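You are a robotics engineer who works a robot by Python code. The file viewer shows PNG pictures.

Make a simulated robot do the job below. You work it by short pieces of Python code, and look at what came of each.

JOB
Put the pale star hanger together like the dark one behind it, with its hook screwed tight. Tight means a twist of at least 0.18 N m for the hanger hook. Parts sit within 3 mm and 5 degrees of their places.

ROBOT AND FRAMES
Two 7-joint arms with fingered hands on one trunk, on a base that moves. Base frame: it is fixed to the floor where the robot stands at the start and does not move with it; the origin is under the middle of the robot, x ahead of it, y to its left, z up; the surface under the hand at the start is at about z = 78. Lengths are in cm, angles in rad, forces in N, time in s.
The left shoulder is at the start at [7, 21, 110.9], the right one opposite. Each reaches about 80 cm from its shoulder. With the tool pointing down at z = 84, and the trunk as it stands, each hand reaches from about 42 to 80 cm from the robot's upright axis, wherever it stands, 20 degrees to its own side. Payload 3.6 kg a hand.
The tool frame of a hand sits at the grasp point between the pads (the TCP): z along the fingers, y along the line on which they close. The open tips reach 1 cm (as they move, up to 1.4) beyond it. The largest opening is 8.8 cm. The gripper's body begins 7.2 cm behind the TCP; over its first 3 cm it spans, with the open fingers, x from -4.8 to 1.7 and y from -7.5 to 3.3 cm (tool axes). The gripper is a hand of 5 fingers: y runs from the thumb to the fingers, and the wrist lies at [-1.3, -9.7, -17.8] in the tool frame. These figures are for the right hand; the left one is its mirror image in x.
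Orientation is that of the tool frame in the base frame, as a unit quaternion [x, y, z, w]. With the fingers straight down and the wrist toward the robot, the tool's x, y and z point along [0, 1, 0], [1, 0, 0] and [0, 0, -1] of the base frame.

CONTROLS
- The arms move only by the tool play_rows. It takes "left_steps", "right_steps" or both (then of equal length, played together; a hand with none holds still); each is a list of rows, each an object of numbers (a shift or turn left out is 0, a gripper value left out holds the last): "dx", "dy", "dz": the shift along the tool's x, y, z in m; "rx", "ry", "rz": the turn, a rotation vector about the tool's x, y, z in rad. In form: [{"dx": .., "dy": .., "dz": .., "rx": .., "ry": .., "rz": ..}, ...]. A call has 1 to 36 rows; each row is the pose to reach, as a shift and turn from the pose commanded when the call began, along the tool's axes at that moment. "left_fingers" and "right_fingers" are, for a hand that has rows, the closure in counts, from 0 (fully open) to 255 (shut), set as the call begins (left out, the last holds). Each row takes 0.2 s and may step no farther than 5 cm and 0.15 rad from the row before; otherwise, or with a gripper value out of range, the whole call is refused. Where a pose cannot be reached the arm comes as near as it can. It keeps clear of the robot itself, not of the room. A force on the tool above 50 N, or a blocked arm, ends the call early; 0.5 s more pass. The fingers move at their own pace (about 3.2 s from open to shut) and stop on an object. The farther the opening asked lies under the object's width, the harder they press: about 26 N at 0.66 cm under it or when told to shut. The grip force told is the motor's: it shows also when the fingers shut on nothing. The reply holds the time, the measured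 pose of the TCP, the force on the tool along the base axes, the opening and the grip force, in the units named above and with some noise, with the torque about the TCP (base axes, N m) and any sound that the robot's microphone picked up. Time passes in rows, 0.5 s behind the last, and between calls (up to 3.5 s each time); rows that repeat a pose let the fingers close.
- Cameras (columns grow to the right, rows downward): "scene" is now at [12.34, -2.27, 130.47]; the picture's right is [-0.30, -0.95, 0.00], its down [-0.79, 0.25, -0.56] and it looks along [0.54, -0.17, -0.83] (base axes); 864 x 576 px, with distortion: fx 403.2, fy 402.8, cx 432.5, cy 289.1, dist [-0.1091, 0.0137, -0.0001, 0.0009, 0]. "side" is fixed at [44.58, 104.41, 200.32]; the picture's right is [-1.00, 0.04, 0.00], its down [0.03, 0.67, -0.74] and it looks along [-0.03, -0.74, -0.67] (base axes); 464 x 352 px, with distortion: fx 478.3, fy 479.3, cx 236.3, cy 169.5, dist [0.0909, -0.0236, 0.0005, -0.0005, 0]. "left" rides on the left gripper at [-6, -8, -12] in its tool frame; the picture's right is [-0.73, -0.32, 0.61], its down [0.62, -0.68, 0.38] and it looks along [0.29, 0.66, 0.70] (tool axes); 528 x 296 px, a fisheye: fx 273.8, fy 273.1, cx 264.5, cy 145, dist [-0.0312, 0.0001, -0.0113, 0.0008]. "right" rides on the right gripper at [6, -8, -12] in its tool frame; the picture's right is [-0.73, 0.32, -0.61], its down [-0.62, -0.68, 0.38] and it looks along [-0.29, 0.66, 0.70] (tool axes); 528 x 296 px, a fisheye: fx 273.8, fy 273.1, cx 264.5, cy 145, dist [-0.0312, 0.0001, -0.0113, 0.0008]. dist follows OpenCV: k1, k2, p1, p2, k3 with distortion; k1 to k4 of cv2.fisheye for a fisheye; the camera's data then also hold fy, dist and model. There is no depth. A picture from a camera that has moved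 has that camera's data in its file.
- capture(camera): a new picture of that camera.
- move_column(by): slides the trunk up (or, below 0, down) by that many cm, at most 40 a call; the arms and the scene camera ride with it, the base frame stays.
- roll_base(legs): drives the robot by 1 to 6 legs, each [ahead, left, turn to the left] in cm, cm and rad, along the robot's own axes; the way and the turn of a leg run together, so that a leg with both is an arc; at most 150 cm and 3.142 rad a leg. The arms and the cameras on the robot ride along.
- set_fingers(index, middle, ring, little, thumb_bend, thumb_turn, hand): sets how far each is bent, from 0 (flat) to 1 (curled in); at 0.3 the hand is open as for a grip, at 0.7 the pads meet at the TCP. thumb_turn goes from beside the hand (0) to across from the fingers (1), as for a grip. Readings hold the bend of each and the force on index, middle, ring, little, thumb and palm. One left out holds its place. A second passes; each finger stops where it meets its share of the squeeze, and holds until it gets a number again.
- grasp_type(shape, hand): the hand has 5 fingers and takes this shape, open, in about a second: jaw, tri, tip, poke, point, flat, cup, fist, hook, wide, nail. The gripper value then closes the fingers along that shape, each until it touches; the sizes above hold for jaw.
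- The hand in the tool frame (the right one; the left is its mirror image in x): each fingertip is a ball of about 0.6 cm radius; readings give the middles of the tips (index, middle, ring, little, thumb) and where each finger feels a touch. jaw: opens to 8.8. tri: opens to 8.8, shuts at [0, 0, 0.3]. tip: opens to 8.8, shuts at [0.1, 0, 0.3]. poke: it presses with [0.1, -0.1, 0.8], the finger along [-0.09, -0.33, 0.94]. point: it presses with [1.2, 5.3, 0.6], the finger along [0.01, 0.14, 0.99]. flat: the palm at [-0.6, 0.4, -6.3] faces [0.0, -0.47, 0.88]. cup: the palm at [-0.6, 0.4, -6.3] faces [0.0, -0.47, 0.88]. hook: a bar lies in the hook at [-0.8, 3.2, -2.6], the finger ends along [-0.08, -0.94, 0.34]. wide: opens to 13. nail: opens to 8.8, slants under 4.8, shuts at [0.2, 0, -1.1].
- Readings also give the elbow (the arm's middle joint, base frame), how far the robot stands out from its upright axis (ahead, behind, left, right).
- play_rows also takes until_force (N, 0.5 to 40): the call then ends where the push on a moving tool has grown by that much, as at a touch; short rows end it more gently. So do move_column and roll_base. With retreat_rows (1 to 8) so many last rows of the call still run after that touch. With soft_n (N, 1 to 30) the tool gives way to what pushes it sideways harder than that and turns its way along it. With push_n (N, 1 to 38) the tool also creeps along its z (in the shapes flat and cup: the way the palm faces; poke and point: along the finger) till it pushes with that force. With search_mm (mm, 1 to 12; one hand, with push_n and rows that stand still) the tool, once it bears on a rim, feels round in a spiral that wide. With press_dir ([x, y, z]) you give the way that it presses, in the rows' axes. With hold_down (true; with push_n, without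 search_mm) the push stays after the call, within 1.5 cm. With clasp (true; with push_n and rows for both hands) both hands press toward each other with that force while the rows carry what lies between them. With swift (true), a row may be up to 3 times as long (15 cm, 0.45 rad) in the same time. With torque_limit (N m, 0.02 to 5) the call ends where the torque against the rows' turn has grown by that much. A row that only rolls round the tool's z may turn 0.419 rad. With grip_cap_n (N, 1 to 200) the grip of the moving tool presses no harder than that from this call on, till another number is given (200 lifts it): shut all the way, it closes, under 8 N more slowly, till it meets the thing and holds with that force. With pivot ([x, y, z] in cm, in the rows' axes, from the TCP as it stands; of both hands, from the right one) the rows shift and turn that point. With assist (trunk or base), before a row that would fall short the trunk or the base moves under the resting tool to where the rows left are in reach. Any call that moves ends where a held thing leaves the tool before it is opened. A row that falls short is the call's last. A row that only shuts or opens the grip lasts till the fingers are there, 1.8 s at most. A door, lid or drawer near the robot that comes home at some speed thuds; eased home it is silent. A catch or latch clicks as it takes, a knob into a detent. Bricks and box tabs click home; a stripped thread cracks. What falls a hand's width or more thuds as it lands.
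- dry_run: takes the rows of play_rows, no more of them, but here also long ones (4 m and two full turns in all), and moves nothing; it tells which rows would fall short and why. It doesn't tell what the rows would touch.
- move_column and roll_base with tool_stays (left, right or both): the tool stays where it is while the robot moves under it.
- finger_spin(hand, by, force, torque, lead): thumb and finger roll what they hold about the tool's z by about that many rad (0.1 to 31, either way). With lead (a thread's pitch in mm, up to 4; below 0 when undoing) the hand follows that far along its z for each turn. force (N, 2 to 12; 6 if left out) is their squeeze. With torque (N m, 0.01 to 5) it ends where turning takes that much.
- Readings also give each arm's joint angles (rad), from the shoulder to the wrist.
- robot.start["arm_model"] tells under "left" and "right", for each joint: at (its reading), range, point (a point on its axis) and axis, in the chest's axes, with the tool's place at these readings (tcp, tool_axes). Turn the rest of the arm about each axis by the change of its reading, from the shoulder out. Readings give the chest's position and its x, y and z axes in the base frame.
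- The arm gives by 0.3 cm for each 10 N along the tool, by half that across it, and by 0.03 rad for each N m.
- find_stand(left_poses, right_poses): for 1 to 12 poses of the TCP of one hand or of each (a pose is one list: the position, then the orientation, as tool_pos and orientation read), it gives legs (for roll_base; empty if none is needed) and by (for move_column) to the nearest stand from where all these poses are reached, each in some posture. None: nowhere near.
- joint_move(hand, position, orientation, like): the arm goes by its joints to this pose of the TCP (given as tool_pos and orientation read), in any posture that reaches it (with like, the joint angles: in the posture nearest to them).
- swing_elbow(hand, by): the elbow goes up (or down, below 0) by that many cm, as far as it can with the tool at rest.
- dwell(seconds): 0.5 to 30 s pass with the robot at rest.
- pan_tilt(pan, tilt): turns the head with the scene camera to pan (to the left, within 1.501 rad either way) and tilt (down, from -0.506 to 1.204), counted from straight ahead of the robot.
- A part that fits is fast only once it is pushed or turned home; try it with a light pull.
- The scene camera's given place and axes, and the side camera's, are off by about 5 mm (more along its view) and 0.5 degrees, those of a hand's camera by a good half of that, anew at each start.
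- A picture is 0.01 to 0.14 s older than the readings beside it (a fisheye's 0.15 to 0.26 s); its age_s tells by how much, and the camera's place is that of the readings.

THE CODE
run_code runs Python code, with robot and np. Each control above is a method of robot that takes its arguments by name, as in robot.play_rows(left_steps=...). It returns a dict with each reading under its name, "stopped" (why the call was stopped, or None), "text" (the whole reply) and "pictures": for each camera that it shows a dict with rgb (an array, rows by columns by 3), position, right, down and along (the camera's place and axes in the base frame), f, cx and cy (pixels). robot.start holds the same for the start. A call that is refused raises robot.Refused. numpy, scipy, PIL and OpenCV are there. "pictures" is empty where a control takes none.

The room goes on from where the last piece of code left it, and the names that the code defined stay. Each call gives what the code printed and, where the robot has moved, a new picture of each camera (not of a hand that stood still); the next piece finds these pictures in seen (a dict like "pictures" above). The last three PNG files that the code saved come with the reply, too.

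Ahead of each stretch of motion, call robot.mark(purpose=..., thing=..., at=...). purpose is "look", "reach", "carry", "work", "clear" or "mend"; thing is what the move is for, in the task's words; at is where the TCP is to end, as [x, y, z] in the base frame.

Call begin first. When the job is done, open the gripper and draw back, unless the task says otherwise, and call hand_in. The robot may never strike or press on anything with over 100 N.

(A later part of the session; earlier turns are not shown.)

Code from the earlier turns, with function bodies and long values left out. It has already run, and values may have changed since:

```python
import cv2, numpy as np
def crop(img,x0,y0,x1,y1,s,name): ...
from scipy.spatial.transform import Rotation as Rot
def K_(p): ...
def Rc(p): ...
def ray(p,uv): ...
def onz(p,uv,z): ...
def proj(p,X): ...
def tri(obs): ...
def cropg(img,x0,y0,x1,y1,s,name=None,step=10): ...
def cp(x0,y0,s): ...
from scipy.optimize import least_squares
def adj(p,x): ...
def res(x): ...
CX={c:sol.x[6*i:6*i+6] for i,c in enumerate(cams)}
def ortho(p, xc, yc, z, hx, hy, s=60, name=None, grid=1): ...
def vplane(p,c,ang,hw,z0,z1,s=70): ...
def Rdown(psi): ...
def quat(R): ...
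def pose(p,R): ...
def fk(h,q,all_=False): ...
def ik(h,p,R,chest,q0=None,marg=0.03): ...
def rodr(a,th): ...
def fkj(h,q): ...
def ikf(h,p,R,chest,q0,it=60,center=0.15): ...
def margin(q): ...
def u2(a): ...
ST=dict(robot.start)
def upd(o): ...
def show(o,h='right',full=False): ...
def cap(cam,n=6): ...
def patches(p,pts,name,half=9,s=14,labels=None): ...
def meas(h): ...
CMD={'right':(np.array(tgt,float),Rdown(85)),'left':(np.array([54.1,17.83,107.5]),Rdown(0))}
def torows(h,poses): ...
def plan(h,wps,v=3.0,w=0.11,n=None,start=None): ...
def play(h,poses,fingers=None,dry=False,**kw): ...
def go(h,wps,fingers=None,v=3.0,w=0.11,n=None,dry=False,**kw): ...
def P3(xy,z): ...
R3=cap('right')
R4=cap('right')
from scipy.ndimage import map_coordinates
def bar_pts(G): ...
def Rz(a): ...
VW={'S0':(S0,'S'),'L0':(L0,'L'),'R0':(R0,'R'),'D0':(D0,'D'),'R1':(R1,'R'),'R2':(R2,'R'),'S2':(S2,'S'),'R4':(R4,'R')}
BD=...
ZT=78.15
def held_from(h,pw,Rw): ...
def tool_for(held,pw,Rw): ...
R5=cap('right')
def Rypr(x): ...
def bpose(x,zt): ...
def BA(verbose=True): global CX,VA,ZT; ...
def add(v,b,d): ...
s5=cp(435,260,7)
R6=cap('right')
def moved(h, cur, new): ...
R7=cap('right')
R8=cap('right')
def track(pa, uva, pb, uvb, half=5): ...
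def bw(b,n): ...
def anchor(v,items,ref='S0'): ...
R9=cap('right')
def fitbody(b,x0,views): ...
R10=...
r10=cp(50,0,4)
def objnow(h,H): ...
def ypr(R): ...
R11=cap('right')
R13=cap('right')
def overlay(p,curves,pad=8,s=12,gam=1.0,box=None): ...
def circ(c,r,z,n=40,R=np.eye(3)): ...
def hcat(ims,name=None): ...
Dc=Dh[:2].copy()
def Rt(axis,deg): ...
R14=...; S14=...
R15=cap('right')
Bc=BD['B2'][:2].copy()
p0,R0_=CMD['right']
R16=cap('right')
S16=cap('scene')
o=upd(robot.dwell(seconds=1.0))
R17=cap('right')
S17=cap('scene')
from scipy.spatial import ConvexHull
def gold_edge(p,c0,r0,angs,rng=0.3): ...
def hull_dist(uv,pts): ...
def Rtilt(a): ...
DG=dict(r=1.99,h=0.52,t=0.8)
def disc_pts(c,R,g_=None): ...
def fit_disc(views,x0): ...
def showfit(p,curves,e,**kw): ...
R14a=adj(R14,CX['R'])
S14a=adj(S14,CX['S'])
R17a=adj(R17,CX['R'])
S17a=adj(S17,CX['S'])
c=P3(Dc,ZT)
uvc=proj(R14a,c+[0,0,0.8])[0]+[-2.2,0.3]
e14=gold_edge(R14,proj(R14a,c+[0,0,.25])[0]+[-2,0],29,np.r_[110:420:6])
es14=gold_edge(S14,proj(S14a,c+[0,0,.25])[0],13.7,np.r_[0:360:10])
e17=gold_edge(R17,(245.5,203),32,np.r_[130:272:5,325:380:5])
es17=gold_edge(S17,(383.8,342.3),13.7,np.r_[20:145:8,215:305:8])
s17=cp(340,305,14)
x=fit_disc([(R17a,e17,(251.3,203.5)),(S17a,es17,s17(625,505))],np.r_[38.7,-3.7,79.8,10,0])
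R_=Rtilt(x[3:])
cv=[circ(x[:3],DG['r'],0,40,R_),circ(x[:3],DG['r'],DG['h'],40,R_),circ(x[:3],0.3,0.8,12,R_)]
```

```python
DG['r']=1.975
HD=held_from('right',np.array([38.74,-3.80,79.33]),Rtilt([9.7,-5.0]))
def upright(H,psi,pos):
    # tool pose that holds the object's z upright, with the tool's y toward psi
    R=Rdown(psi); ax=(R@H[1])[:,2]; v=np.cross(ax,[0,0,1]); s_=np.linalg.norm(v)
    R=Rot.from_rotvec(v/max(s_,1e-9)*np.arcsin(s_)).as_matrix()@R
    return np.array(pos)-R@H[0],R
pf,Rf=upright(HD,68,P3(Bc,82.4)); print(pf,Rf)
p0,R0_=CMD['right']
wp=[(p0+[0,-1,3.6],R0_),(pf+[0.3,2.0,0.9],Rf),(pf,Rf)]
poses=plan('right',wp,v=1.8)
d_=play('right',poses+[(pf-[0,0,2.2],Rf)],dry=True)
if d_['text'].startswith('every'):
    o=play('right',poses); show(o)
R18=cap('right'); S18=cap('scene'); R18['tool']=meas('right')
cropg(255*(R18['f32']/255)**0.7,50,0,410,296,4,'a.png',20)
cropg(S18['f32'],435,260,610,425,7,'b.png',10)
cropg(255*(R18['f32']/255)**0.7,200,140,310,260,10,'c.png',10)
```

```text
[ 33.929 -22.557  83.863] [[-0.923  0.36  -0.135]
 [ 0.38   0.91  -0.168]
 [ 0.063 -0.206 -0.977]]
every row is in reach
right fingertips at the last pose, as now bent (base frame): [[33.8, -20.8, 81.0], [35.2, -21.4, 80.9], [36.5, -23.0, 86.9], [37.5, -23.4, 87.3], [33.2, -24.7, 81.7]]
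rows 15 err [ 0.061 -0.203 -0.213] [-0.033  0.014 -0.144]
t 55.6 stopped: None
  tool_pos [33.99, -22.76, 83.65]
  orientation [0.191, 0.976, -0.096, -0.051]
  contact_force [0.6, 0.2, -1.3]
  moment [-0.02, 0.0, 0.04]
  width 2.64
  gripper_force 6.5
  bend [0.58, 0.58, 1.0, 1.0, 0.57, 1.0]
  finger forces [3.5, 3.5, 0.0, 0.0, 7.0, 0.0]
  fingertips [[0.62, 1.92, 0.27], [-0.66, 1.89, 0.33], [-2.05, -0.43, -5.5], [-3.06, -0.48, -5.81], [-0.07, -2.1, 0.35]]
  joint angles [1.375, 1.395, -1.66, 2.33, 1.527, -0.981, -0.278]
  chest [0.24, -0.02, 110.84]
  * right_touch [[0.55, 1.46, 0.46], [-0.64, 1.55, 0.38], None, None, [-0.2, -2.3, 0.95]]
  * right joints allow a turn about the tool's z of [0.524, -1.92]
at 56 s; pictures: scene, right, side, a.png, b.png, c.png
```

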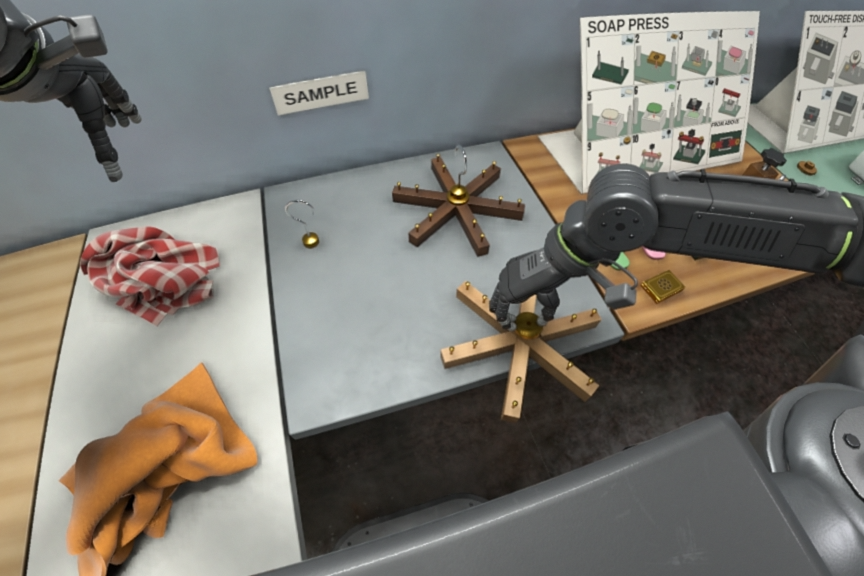

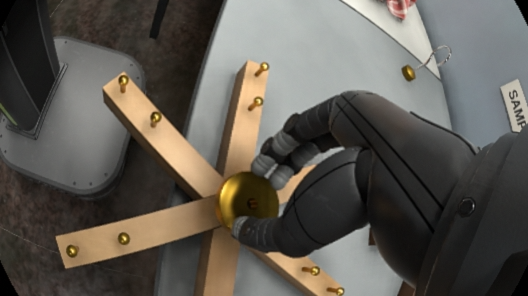

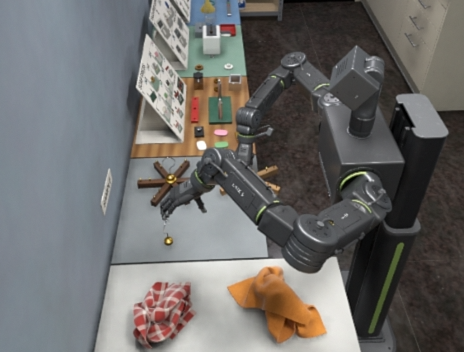

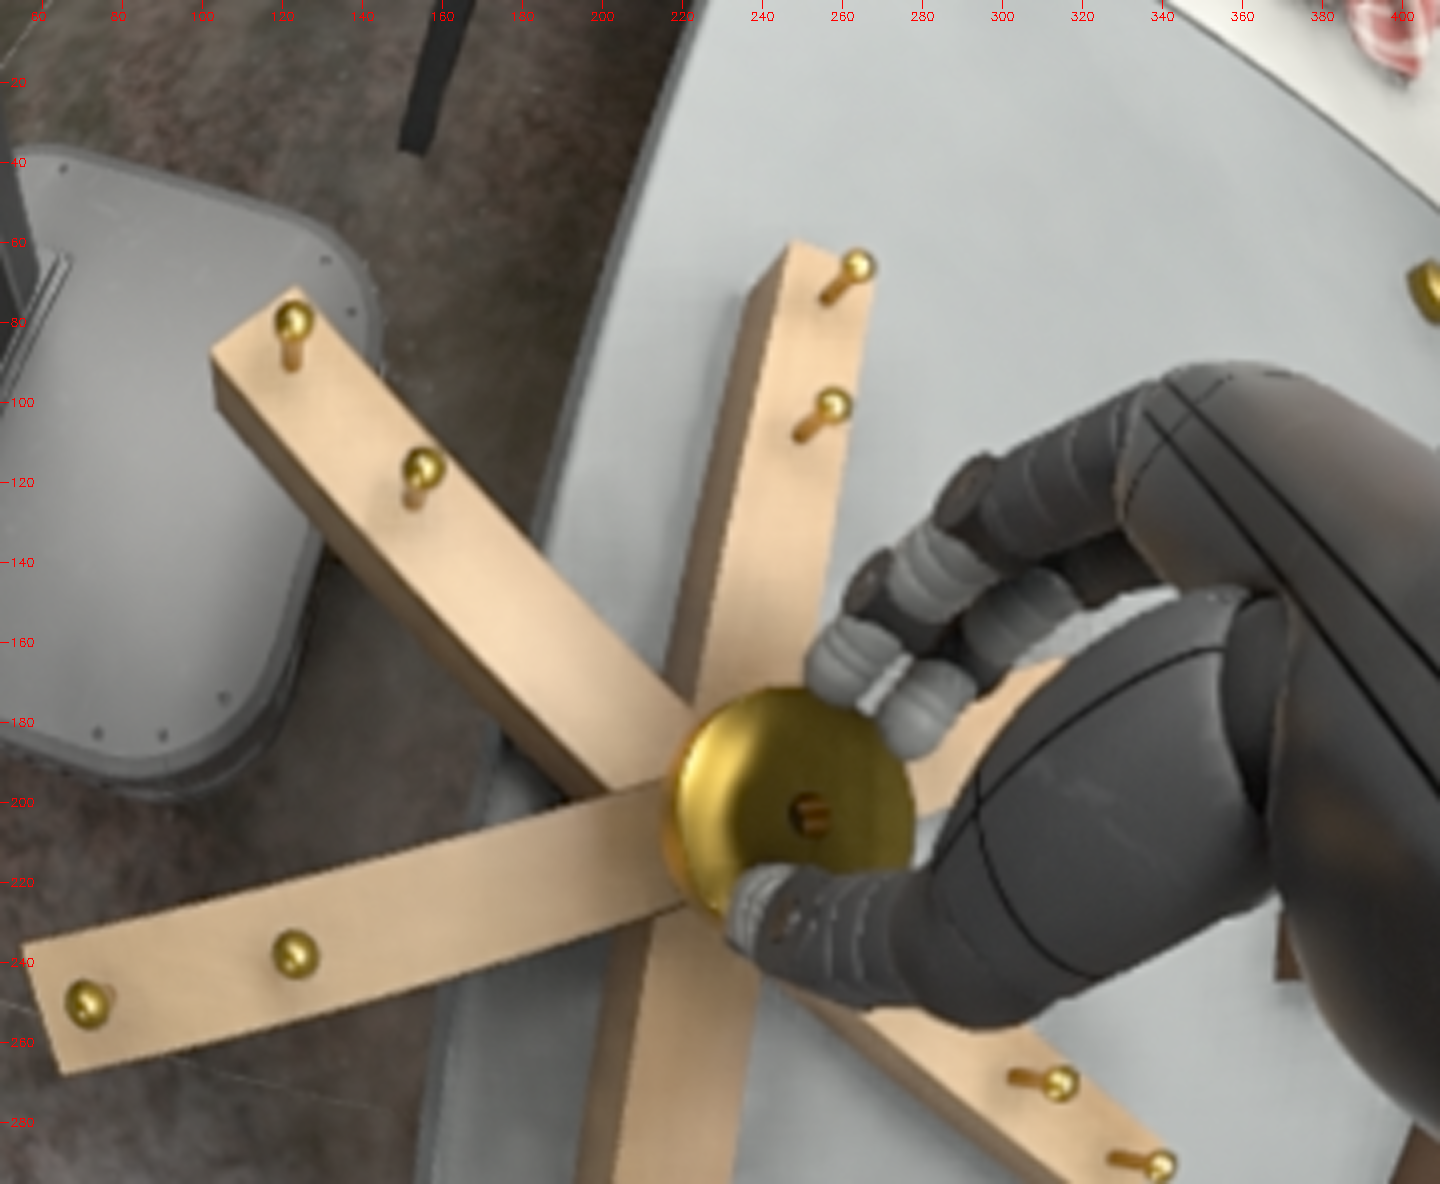

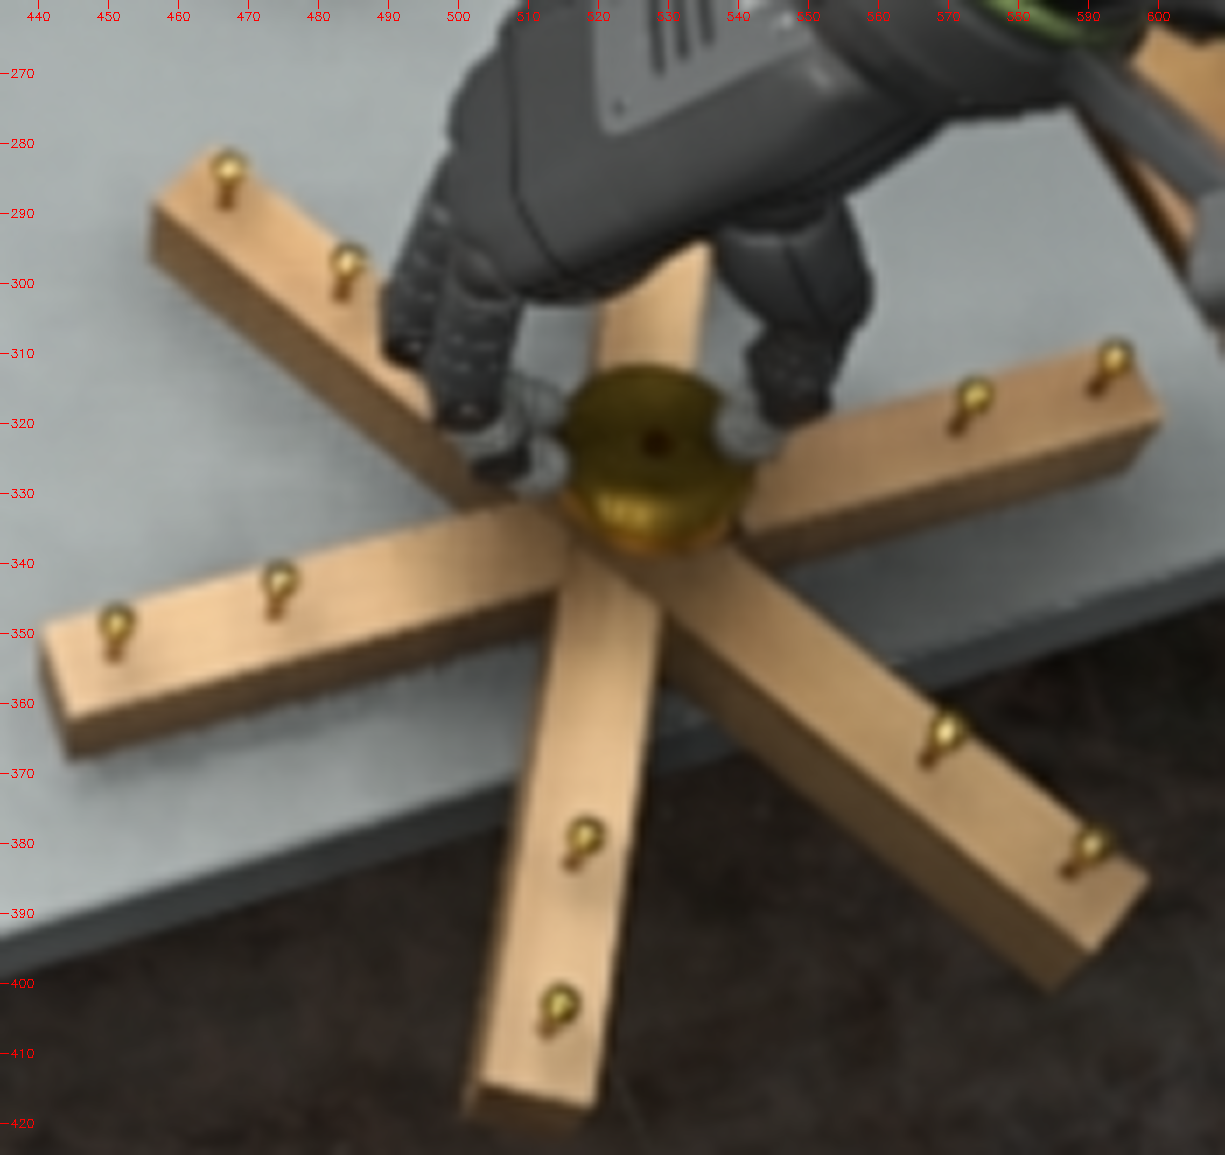

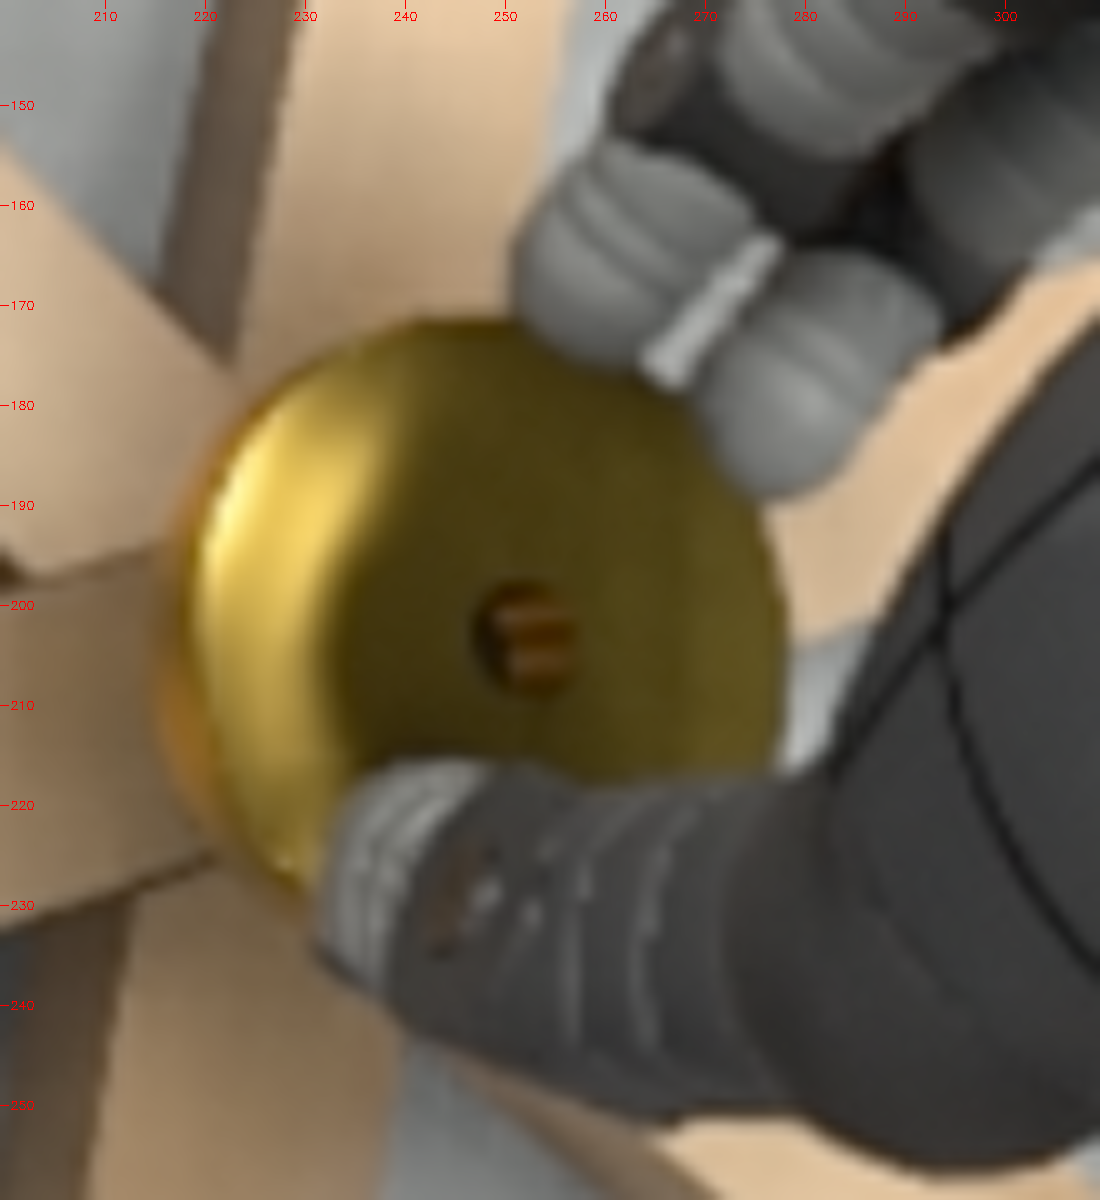

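```python
VW['R18']=(R18,'R'); VW['S18']=(S18,'S')
add('R18','B2',{'1':r10(857,267),'2':r10(833,406)})
add('R18','M6',{'4':r10(294,321),'3':r10(424,468),'2':r10(1060,1083),'1':r10(1160,1165)})
add('R18','T5',{'4':r10(87,1004),'3':r10(295,954)})
add('S18','B2',{'1':s5(117,623),'2':s5(280,580),'3':s5(975,396),'4':s5(1115,357)})
add('S18','M6',{'3':s5(585,835),'4':s5(560,1004)})
add('S18','T5',{'1':s5(229,167),'2':s5(348,260),'3':s5(948,731),'4':s5(1091,845)})
BA()
hD,rs=tri([(VA['R18'],(251.6,203.3)),(VA['S18'],s5(656,443))]); print('hole top',hD,rs)
print('by hand',objnow('right',HD)[0])
```

```text
cost 129.6 zt 77.922 [(('R2', 'M1', 'Ufrb'), np.float64(3.8)), (('R4', 'M2', '3'), np.float64(2.4)), (('R11', 'T3', 'nlt'), np.float64(2.4)), (('R4', 'M2', 'h'), np.float64(2.4))]
{'L': 12.011, 'W': 0.982, 'H': 2.349, 'wn': 2.1, 'p1': 7.511, 'p2': 10.812, 'hp': 3.809, 'rb': 0.33, 'rh': 0.3, 'hs': 3.6}
S [ 0.12  -0.34  -0.077] [ 5.792 -3.582  8.504]
R [-0.173  0.082  0.12 ] [-0.005  1.816 -2.431]
T [56.897 -3.64   2.982]
M0 [44.775  4.253  3.038]
M1 [44.19   7.207  2.263]
M2 [44.356  7.535 -4.392]
B [ 34.423 -23.205  88.857]
Sa [ 62.334 -23.154  61.675]
Sb [ 62.328 -23.131   1.706]
Sc [ 62.336 -23.159 -58.266]
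M3 [ 34.731 -23.812  81.937 -25.429 -18.024  -1.174]
M4 [ 34.439 -23.205  81.758 -30.664   0.16   -0.195]
B1 [ 33.719 -22.918  88.769]
M5 [ 33.694 -22.918 -31.425]
T1 [56.878 -3.49   2.75 ]
T2 [ 33.802 -23.009  81.591  32.406   0.06   -0.071]
T3 [ 33.621 -22.8    80.507  27.091   0.341  -0.294]
B2 [ 33.722 -23.039  88.644]
M6 [ 33.728 -22.996 -31.526]
T5 [ 33.747 -22.999  28.028]
R18 [-0.029 -0.01  -0.004] [-0.147 -0.108 -0.151]
S18 [ 0.002 -0.003  0.005] [-0.042 -0.261  0.545]
hole top [ 33.807 -23.125  83.269] [0. 0.]
by hand [ 33.767 -23.224  82.187]
at 56 s; pictures: none, as the robot has not moved
```

```python
def mount(p):
    t,R=p['tool']; return R.T@(np.array(p['position'])-t),Rc(p)@R
for n,p in dict(R3=R3,R4=R4,R5=R5,R6=R6,R7=R7,R8=R8,R9=R9,R10=R10,R11=R11,R13=R13,R15=R15,R17=R17,R18=R18).items(): print(n,mount(p)[0],Rot.from_matrix(mount(p)[1]@mount(R17)[1].T).as_rotvec()*1000)
Rn=cap('right',1); print(Rn['position'],R18['position'],R18['possd'])
print(R17a['position'],adj(R17,CX['R'])['position'])
p,R=objnow('right',HD); print(proj(VA['R18'],p+R@[0,0,.8]),proj(VA['S18'],p+R@[0,0,.8]),s5(656,443))
```

```text
R3 [  5.78   -7.871 -12.151] [-1.146  3.007 -2.085]
R4 [  5.794  -7.871 -12.14 ] [-0.812  2.329 -0.957]
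R5 [  6.05   -7.79  -12.013] [ 2.743 -0.714  1.884]
R6 [  5.87   -7.884 -12.064] [0.558 1.06  0.564]
R7 [  5.999  -7.868 -12.055] [0.65  3.183 1.043]
R8 [  5.807  -8.023 -12.13 ] [-0.617  0.376  1.143]
R9 [  5.854  -7.945 -12.056] [0.756 1.584 4.497]
R10 [  6.104  -7.849 -12.136] [-2.866  1.907  1.633]
R11 [  5.888  -8.038 -12.104] [-0.789  1.407 -1.954]
R13 [  5.77   -7.943 -12.092] [ 0.778  4.046 -2.086]
R15 [  5.82   -7.942 -11.982] [-0.304  2.578 -2.112]
R17 [  5.957  -7.97  -11.931] [0. 0. 0.]
R18 [  5.9    -7.919 -12.283] [-1.949  3.396  0.639]
[ 27.35 -25.64  97.65] [ 27.35 -25.64  97.65] [0. 0. 0.]
[ 31.721 -10.315  92.803] [ 31.715 -10.323  92.791]
[[248.76  205.252]] [[528.575 323.88 ]] (528.2142857142857, 322.7857142857143)
at 56 s; pictures: none, as the robot has not moved
```

```python
Bc=np.array([33.725,-23.03])
p0,R0_=CMD['right']; dxy=Bc-hD[:2]
poses=[(p0+[dxy[0],dxy[1],-z],R0_) for z in (0.2,0.5,0.75,1.0,1.3,1.6,1.9,2.15,2.3)]
o=play('right',poses,until_force=2); show(o); print(ST['right_tool_pos'][2]-83.65)
R19=cap('right'); S19=cap('scene'); R19['tool']=meas('right')
cropg(S19['f32'],480,290,570,370,12,'b.png',10)
cropg(255*(R19['f32']/255)**0.7,200,140,310,260,10,'c.png',10)
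```

```text
rows 9 err [ 0.072 -0.217  0.267] [-0.033  0.014 -0.144]
t 58.1 stopped: stopped in row 9 (right hand): the force on the tool changed by as much as was asked; the commanded pose now lies on the row's line, as far along as the tool got
  tool_pos [33.92, -22.68, 81.83]
  orientation [0.191, 0.976, -0.096, -0.051]
  contact_force [-0.8, 0.6, 0.0]
  moment [-0.02, -0.01, 0.01]
  width 2.7
  gripper_force 7.1
  bend [0.58, 0.59, 1.0, 1.0, 0.56, 1.0]
  finger forces [3.7, 2.9, 0.0, 0.0, 6.7, 0.0]
  fingertips [[0.62, 1.92, 0.27], [-0.66, 1.89, 0.33], [-2.05, -0.43, -5.5], [-3.06, -0.48, -5.81], [0.11, -2.17, 0.15]]
  joint angles [1.328, 1.374, -1.682, 2.311, 1.471, -0.935, -0.271]
  chest [0.24, -0.02, 110.83]
  * right_touch [[0.56, 1.52, 0.41], [-0.6, 1.45, 0.35], None, None, [-0.07, -2.32, 0.92]]
  * right joints allow a turn about the tool's z of [0.524, -2.094]
  * stopped in row 9 (right hand) the force on the tool changed by as much as was asked; the commanded pose now lies on the row's line, as far along as the tool got
-1.8200000000000074
at 58 s; pictures: scene, right, side, b.png, c.png
```

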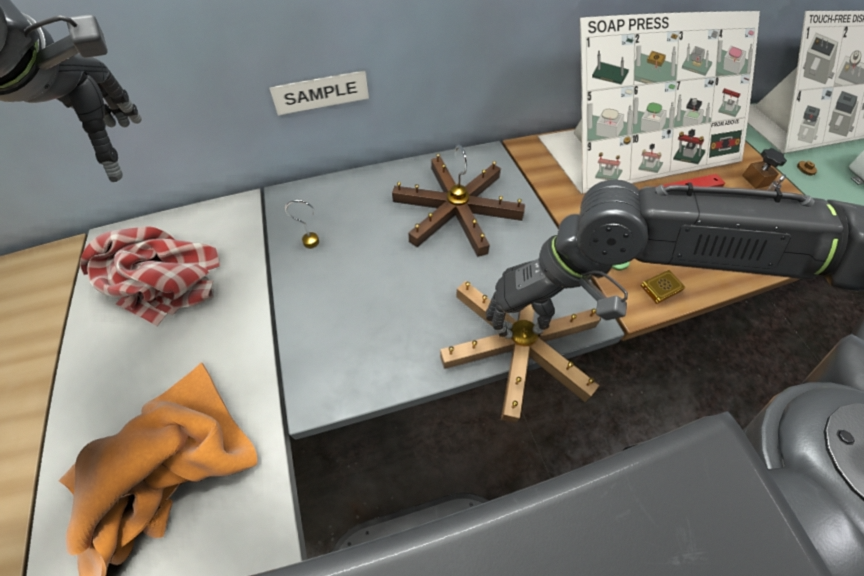

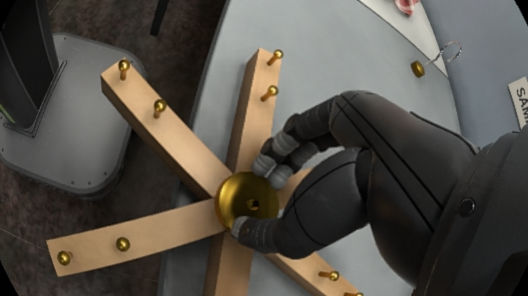

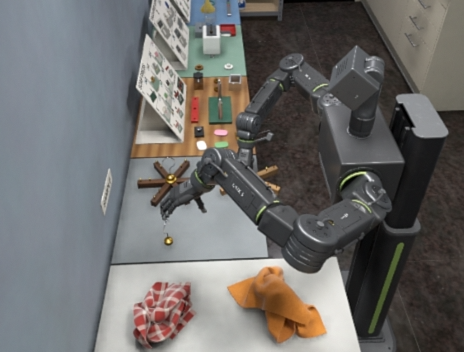

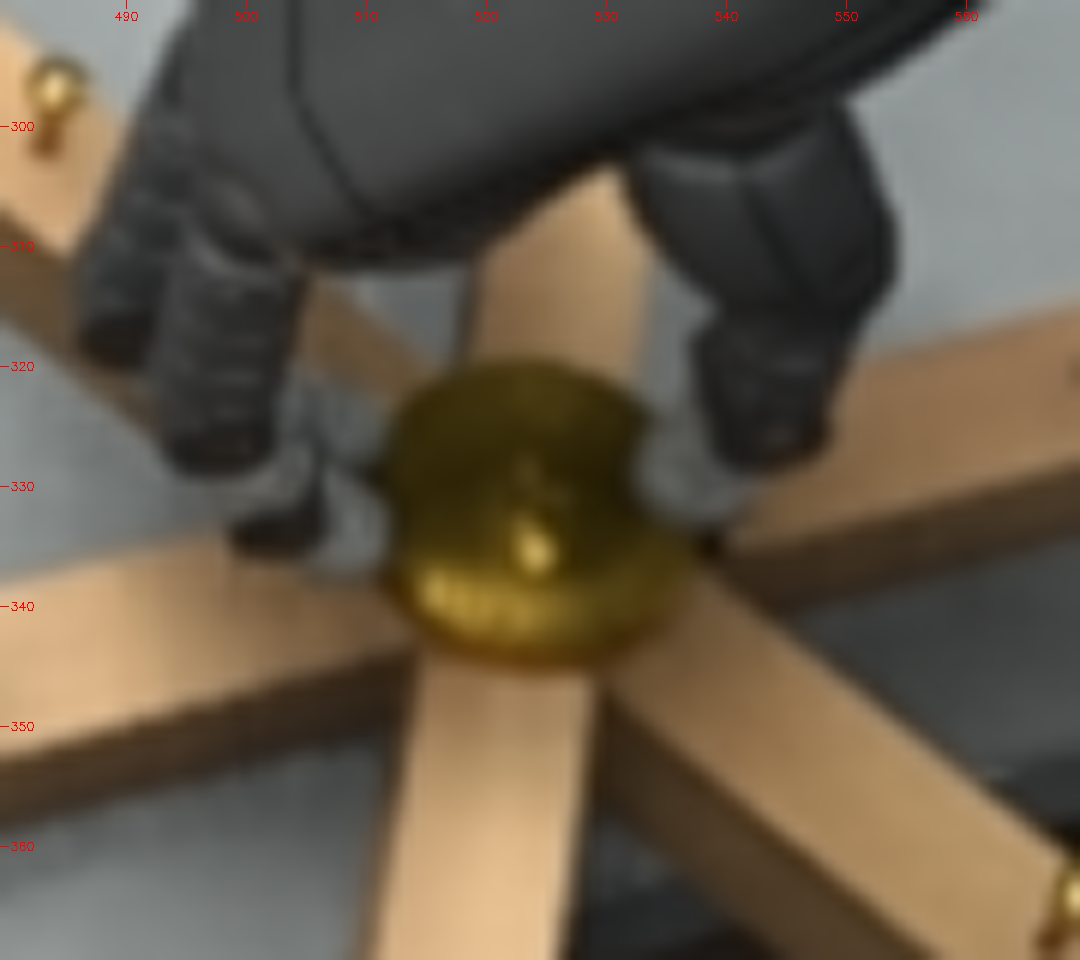

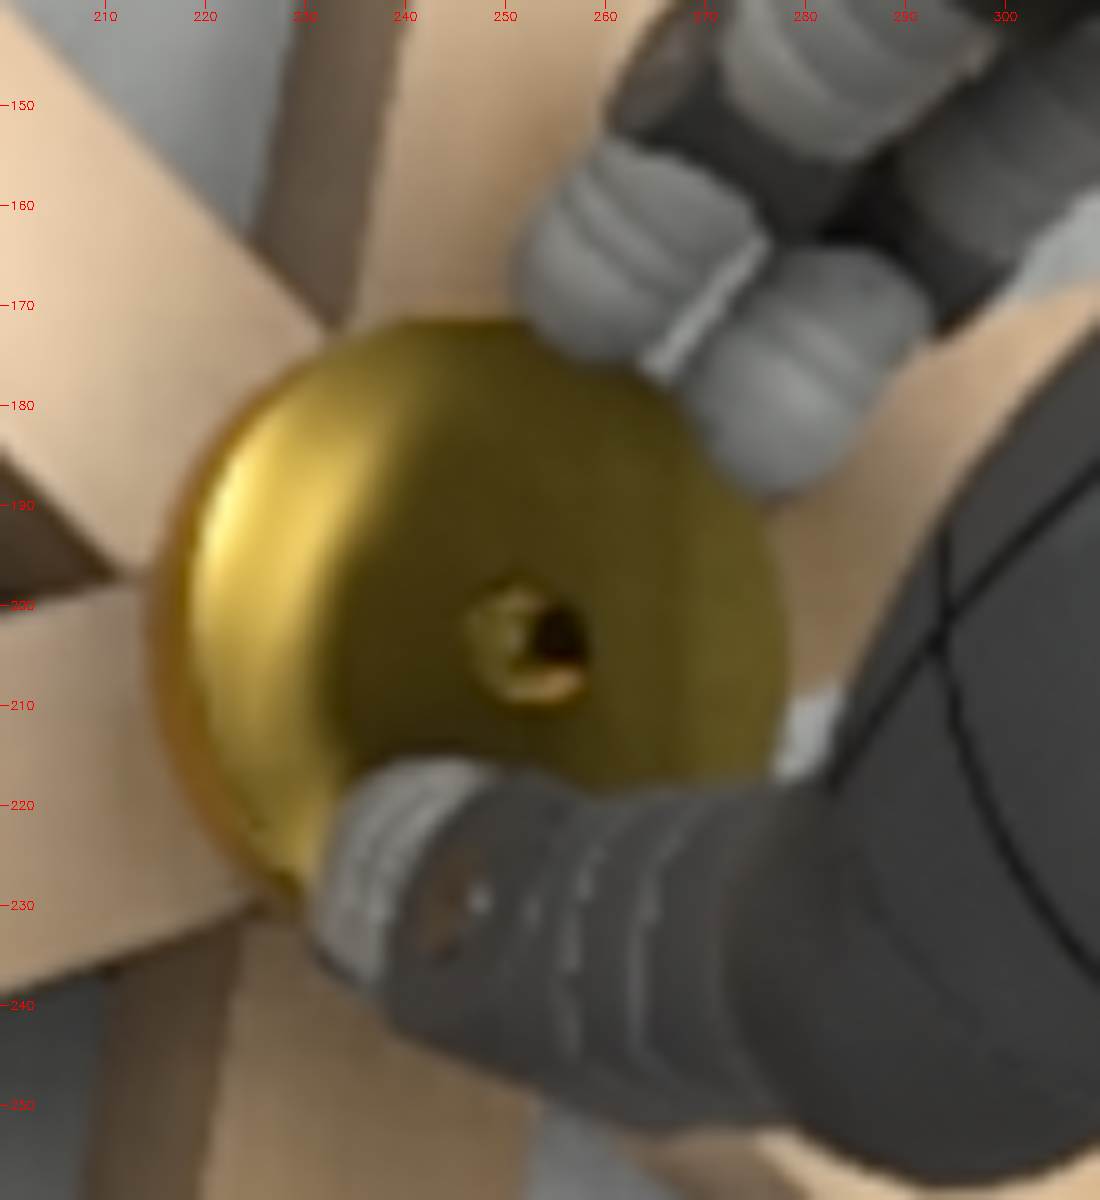

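```python
def hook_curve(HG,n=40):
    # local: u toward the open tip, z up from the nut's underside
    a=np.radians(np.linspace(HG['a0'],HG['a1'],n))
    ring=np.c_[HG['r']*np.cos(a),np.zeros(n),HG['zc']+HG['r']*np.sin(a)]
    neck=np.linspace(ring[-1],[0,0,HG['zs']],6)[1:]; sh=np.linspace([0,0,HG['zs']],[0,0,1.9],10)[1:]
    return np.vstack([ring,neck,sh])
HG=dict(r=2.15,zc=7.6,a0=-27,a1=232,zs=4.85)
def hook_ov(p,c,R,s=10,pad=10,gam=1.0,n=20):
    return overlay(p,[c+hook_curve(HG,n)@R.T,circ(c,1.32,0,20,R),circ(c,1.32,1.2,20,R)],pad=pad,s=s,gam=gam)
Hc=P3((61.82,3.70),ZT); Ha=-105.4
L19=cap('left')
R19a=adj(R19,CX['R']); S19a=adj(S19,CX['S']); L19a=adj(L19,CX['L'])
hcat([hook_ov(p,Hc,Rz(Ha),s=9,pad=5) for p in (S19a,L19a,VA['R0'])],'a.png')
hcat([hook_ov(p,Hc,Rz(Ha),s=8,pad=5) for p in (VA['R18'],VA['R5'],VA['R6'])],'b.png')
p0,R0_=CMD['right']
robot.mark(purpose='clear',thing='brass disc of the pale hanger',at=[float(v) for v in p0+[0,0,5]])
o=play('right',[(p0+[0,0,0.03],R0_)],fingers=115); show(o)
```

```text
rows 1 err [0.08 0.04 0.05] [ 0.079 -0.008 -0.15 ]
t 59.9 stopped: None
  tool_pos [34.0, -22.64, 81.91]
  orientation [0.191, 0.976, -0.095, -0.051]
  contact_force [-1.0, -1.0, 4.7]
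  moment [0.09, -0.01, 0.02]
  width 4.79
  gripper_force 0.0
  bend [0.48, 0.48, 0.95, 0.97, 0.49, 1.0]
  finger forces [4.1, 0.0, 0.0, 0.0, 0.0, 0.1]
  fingertips [[0.69, 2.96, 0.37], [-0.75, 3.04, 0.26], [-2.12, -0.61, -4.76], [-2.95, -0.61, -5.33], [0.12, -3.08, 0.23]]
  joint angles [1.33, 1.377, -1.681, 2.311, 1.477, -0.935, -0.274]
  chest [0.2, -0.03, 110.84]
  * right_touch [[0.48, 3.21, 0.93], None, None, None, None]
  * right joints allow a turn about the tool's z of [0.524, -2.094]
at 60 s; pictures: scene, right, side, a.png, b.png
```

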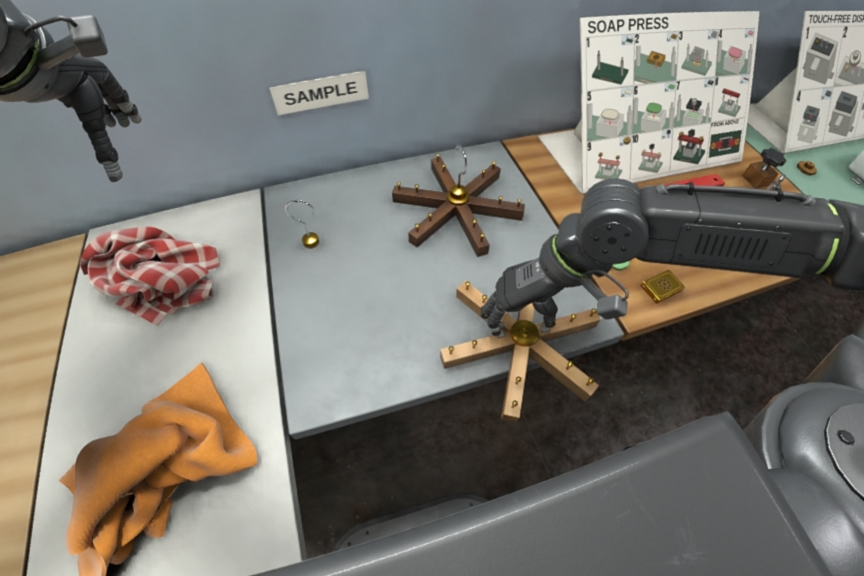

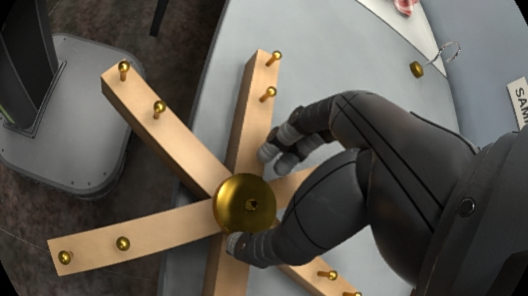

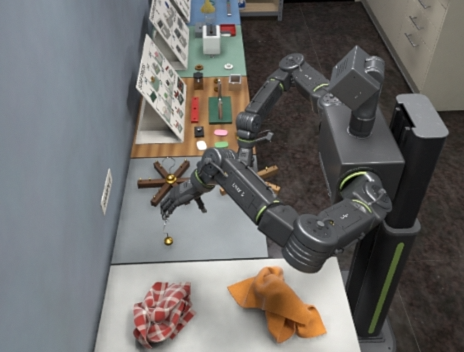

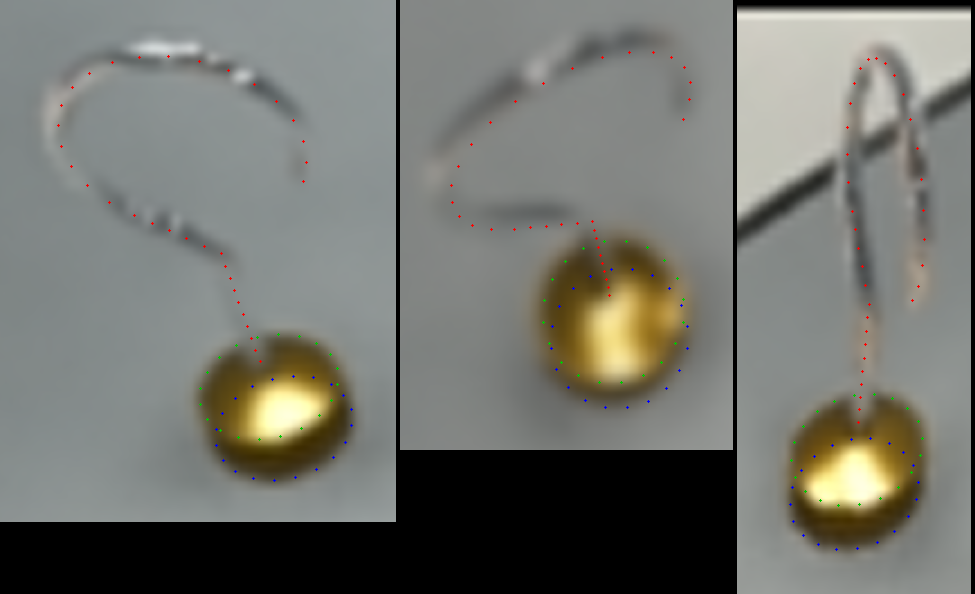

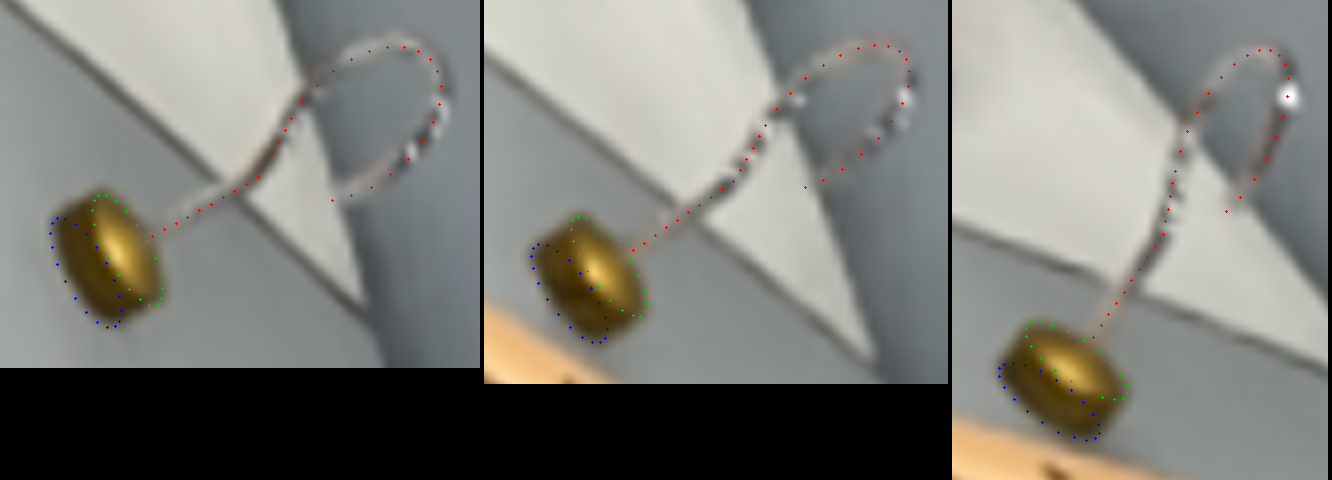

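```python
HG.update(r=2.2,zc=7.65,a0=-23,a1=228,zs=4.95)
Hc=P3((61.82,3.74),ZT); Ha=-105.0
robot.mark(purpose='reach',thing='hanger hook',at=[61.82,3.74,85.75])
p0,R0_=CMD['right']; Rg=Rdown(Ha+180)
wp=[(p0+[0,0,3.5],R0_),(p0+[5,6,9.5],Rdown(70)),(P3(Hc[:2]-[2,2],92),Rg),(P3(Hc,90.5),Rg)]
poses=plan('right',wp,v=3.0)
d_=play('right',poses+[(P3(Hc,85.5),Rg)],dry=True)
if d_['text'].startswith('every'):
    o=play('right',poses,fingers=40)
    o=upd(robot.grasp_type(shape='tip',hand='right')); show(o)
R20=cap('right'); S20=cap('scene'); L20=cap('left'); R20['tool']=meas('right')
R20a=adj(R20,CX['R']); S20a=adj(S20,CX['S']); L20a=adj(L20,CX['L'])
hcat([hook_ov(R20a,Hc,Rz(Ha),s=8,pad=20,gam=0.8)],'a.png')
hcat([hook_ov(p,Hc,Rz(Ha),s=9,pad=20,gam=0.8) for p in (S20a,L20a)],'b.png')
cropg(S20['f32'],435,260,610,425,7,'c.png',10)
```

```text
every row is in reach
right fingertips at the last pose, as now bent (base frame): [[61.9, 6.9, 85.1], [63.3, 6.5, 85.1], [63.7, 2.7, 90.2], [64.5, 2.4, 90.8], [61.0, 0.8, 85.3]]
rows 18 err [0.1  0.01 0.  ] [-0.257 -0.197  0.053]
t 65.9 stopped: None
  tool_pos [61.91, 3.71, 90.51]
  orientation [0.13, 0.991, -0.002, 0.001]
  contact_force [-0.6, -0.4, 0.1]
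  moment [0.03, -0.01, 0.01]
  width 8.04
  gripper_force 0.2
  bend [0.31, 0.9, 0.95, 0.96, 0.34, 0.97]
  finger forces [0.0, 0.0, 0.1, 0.0, 0.1, 0.0]
  fingertips [[0.02, 4.81, 0.27], [-0.87, -0.3, -3.56], [-2.02, -0.55, -4.59], [-3.09, -0.66, -5.13], [0.08, -4.96, 0.1]]
  joint angles [1.473, 0.204, -1.45, 0.997, 1.785, -1.052, -0.616]
  chest [0.54, 0.03, 110.69]
at 68 s; pictures: scene, right, side, a.png, b.png, c.png
```

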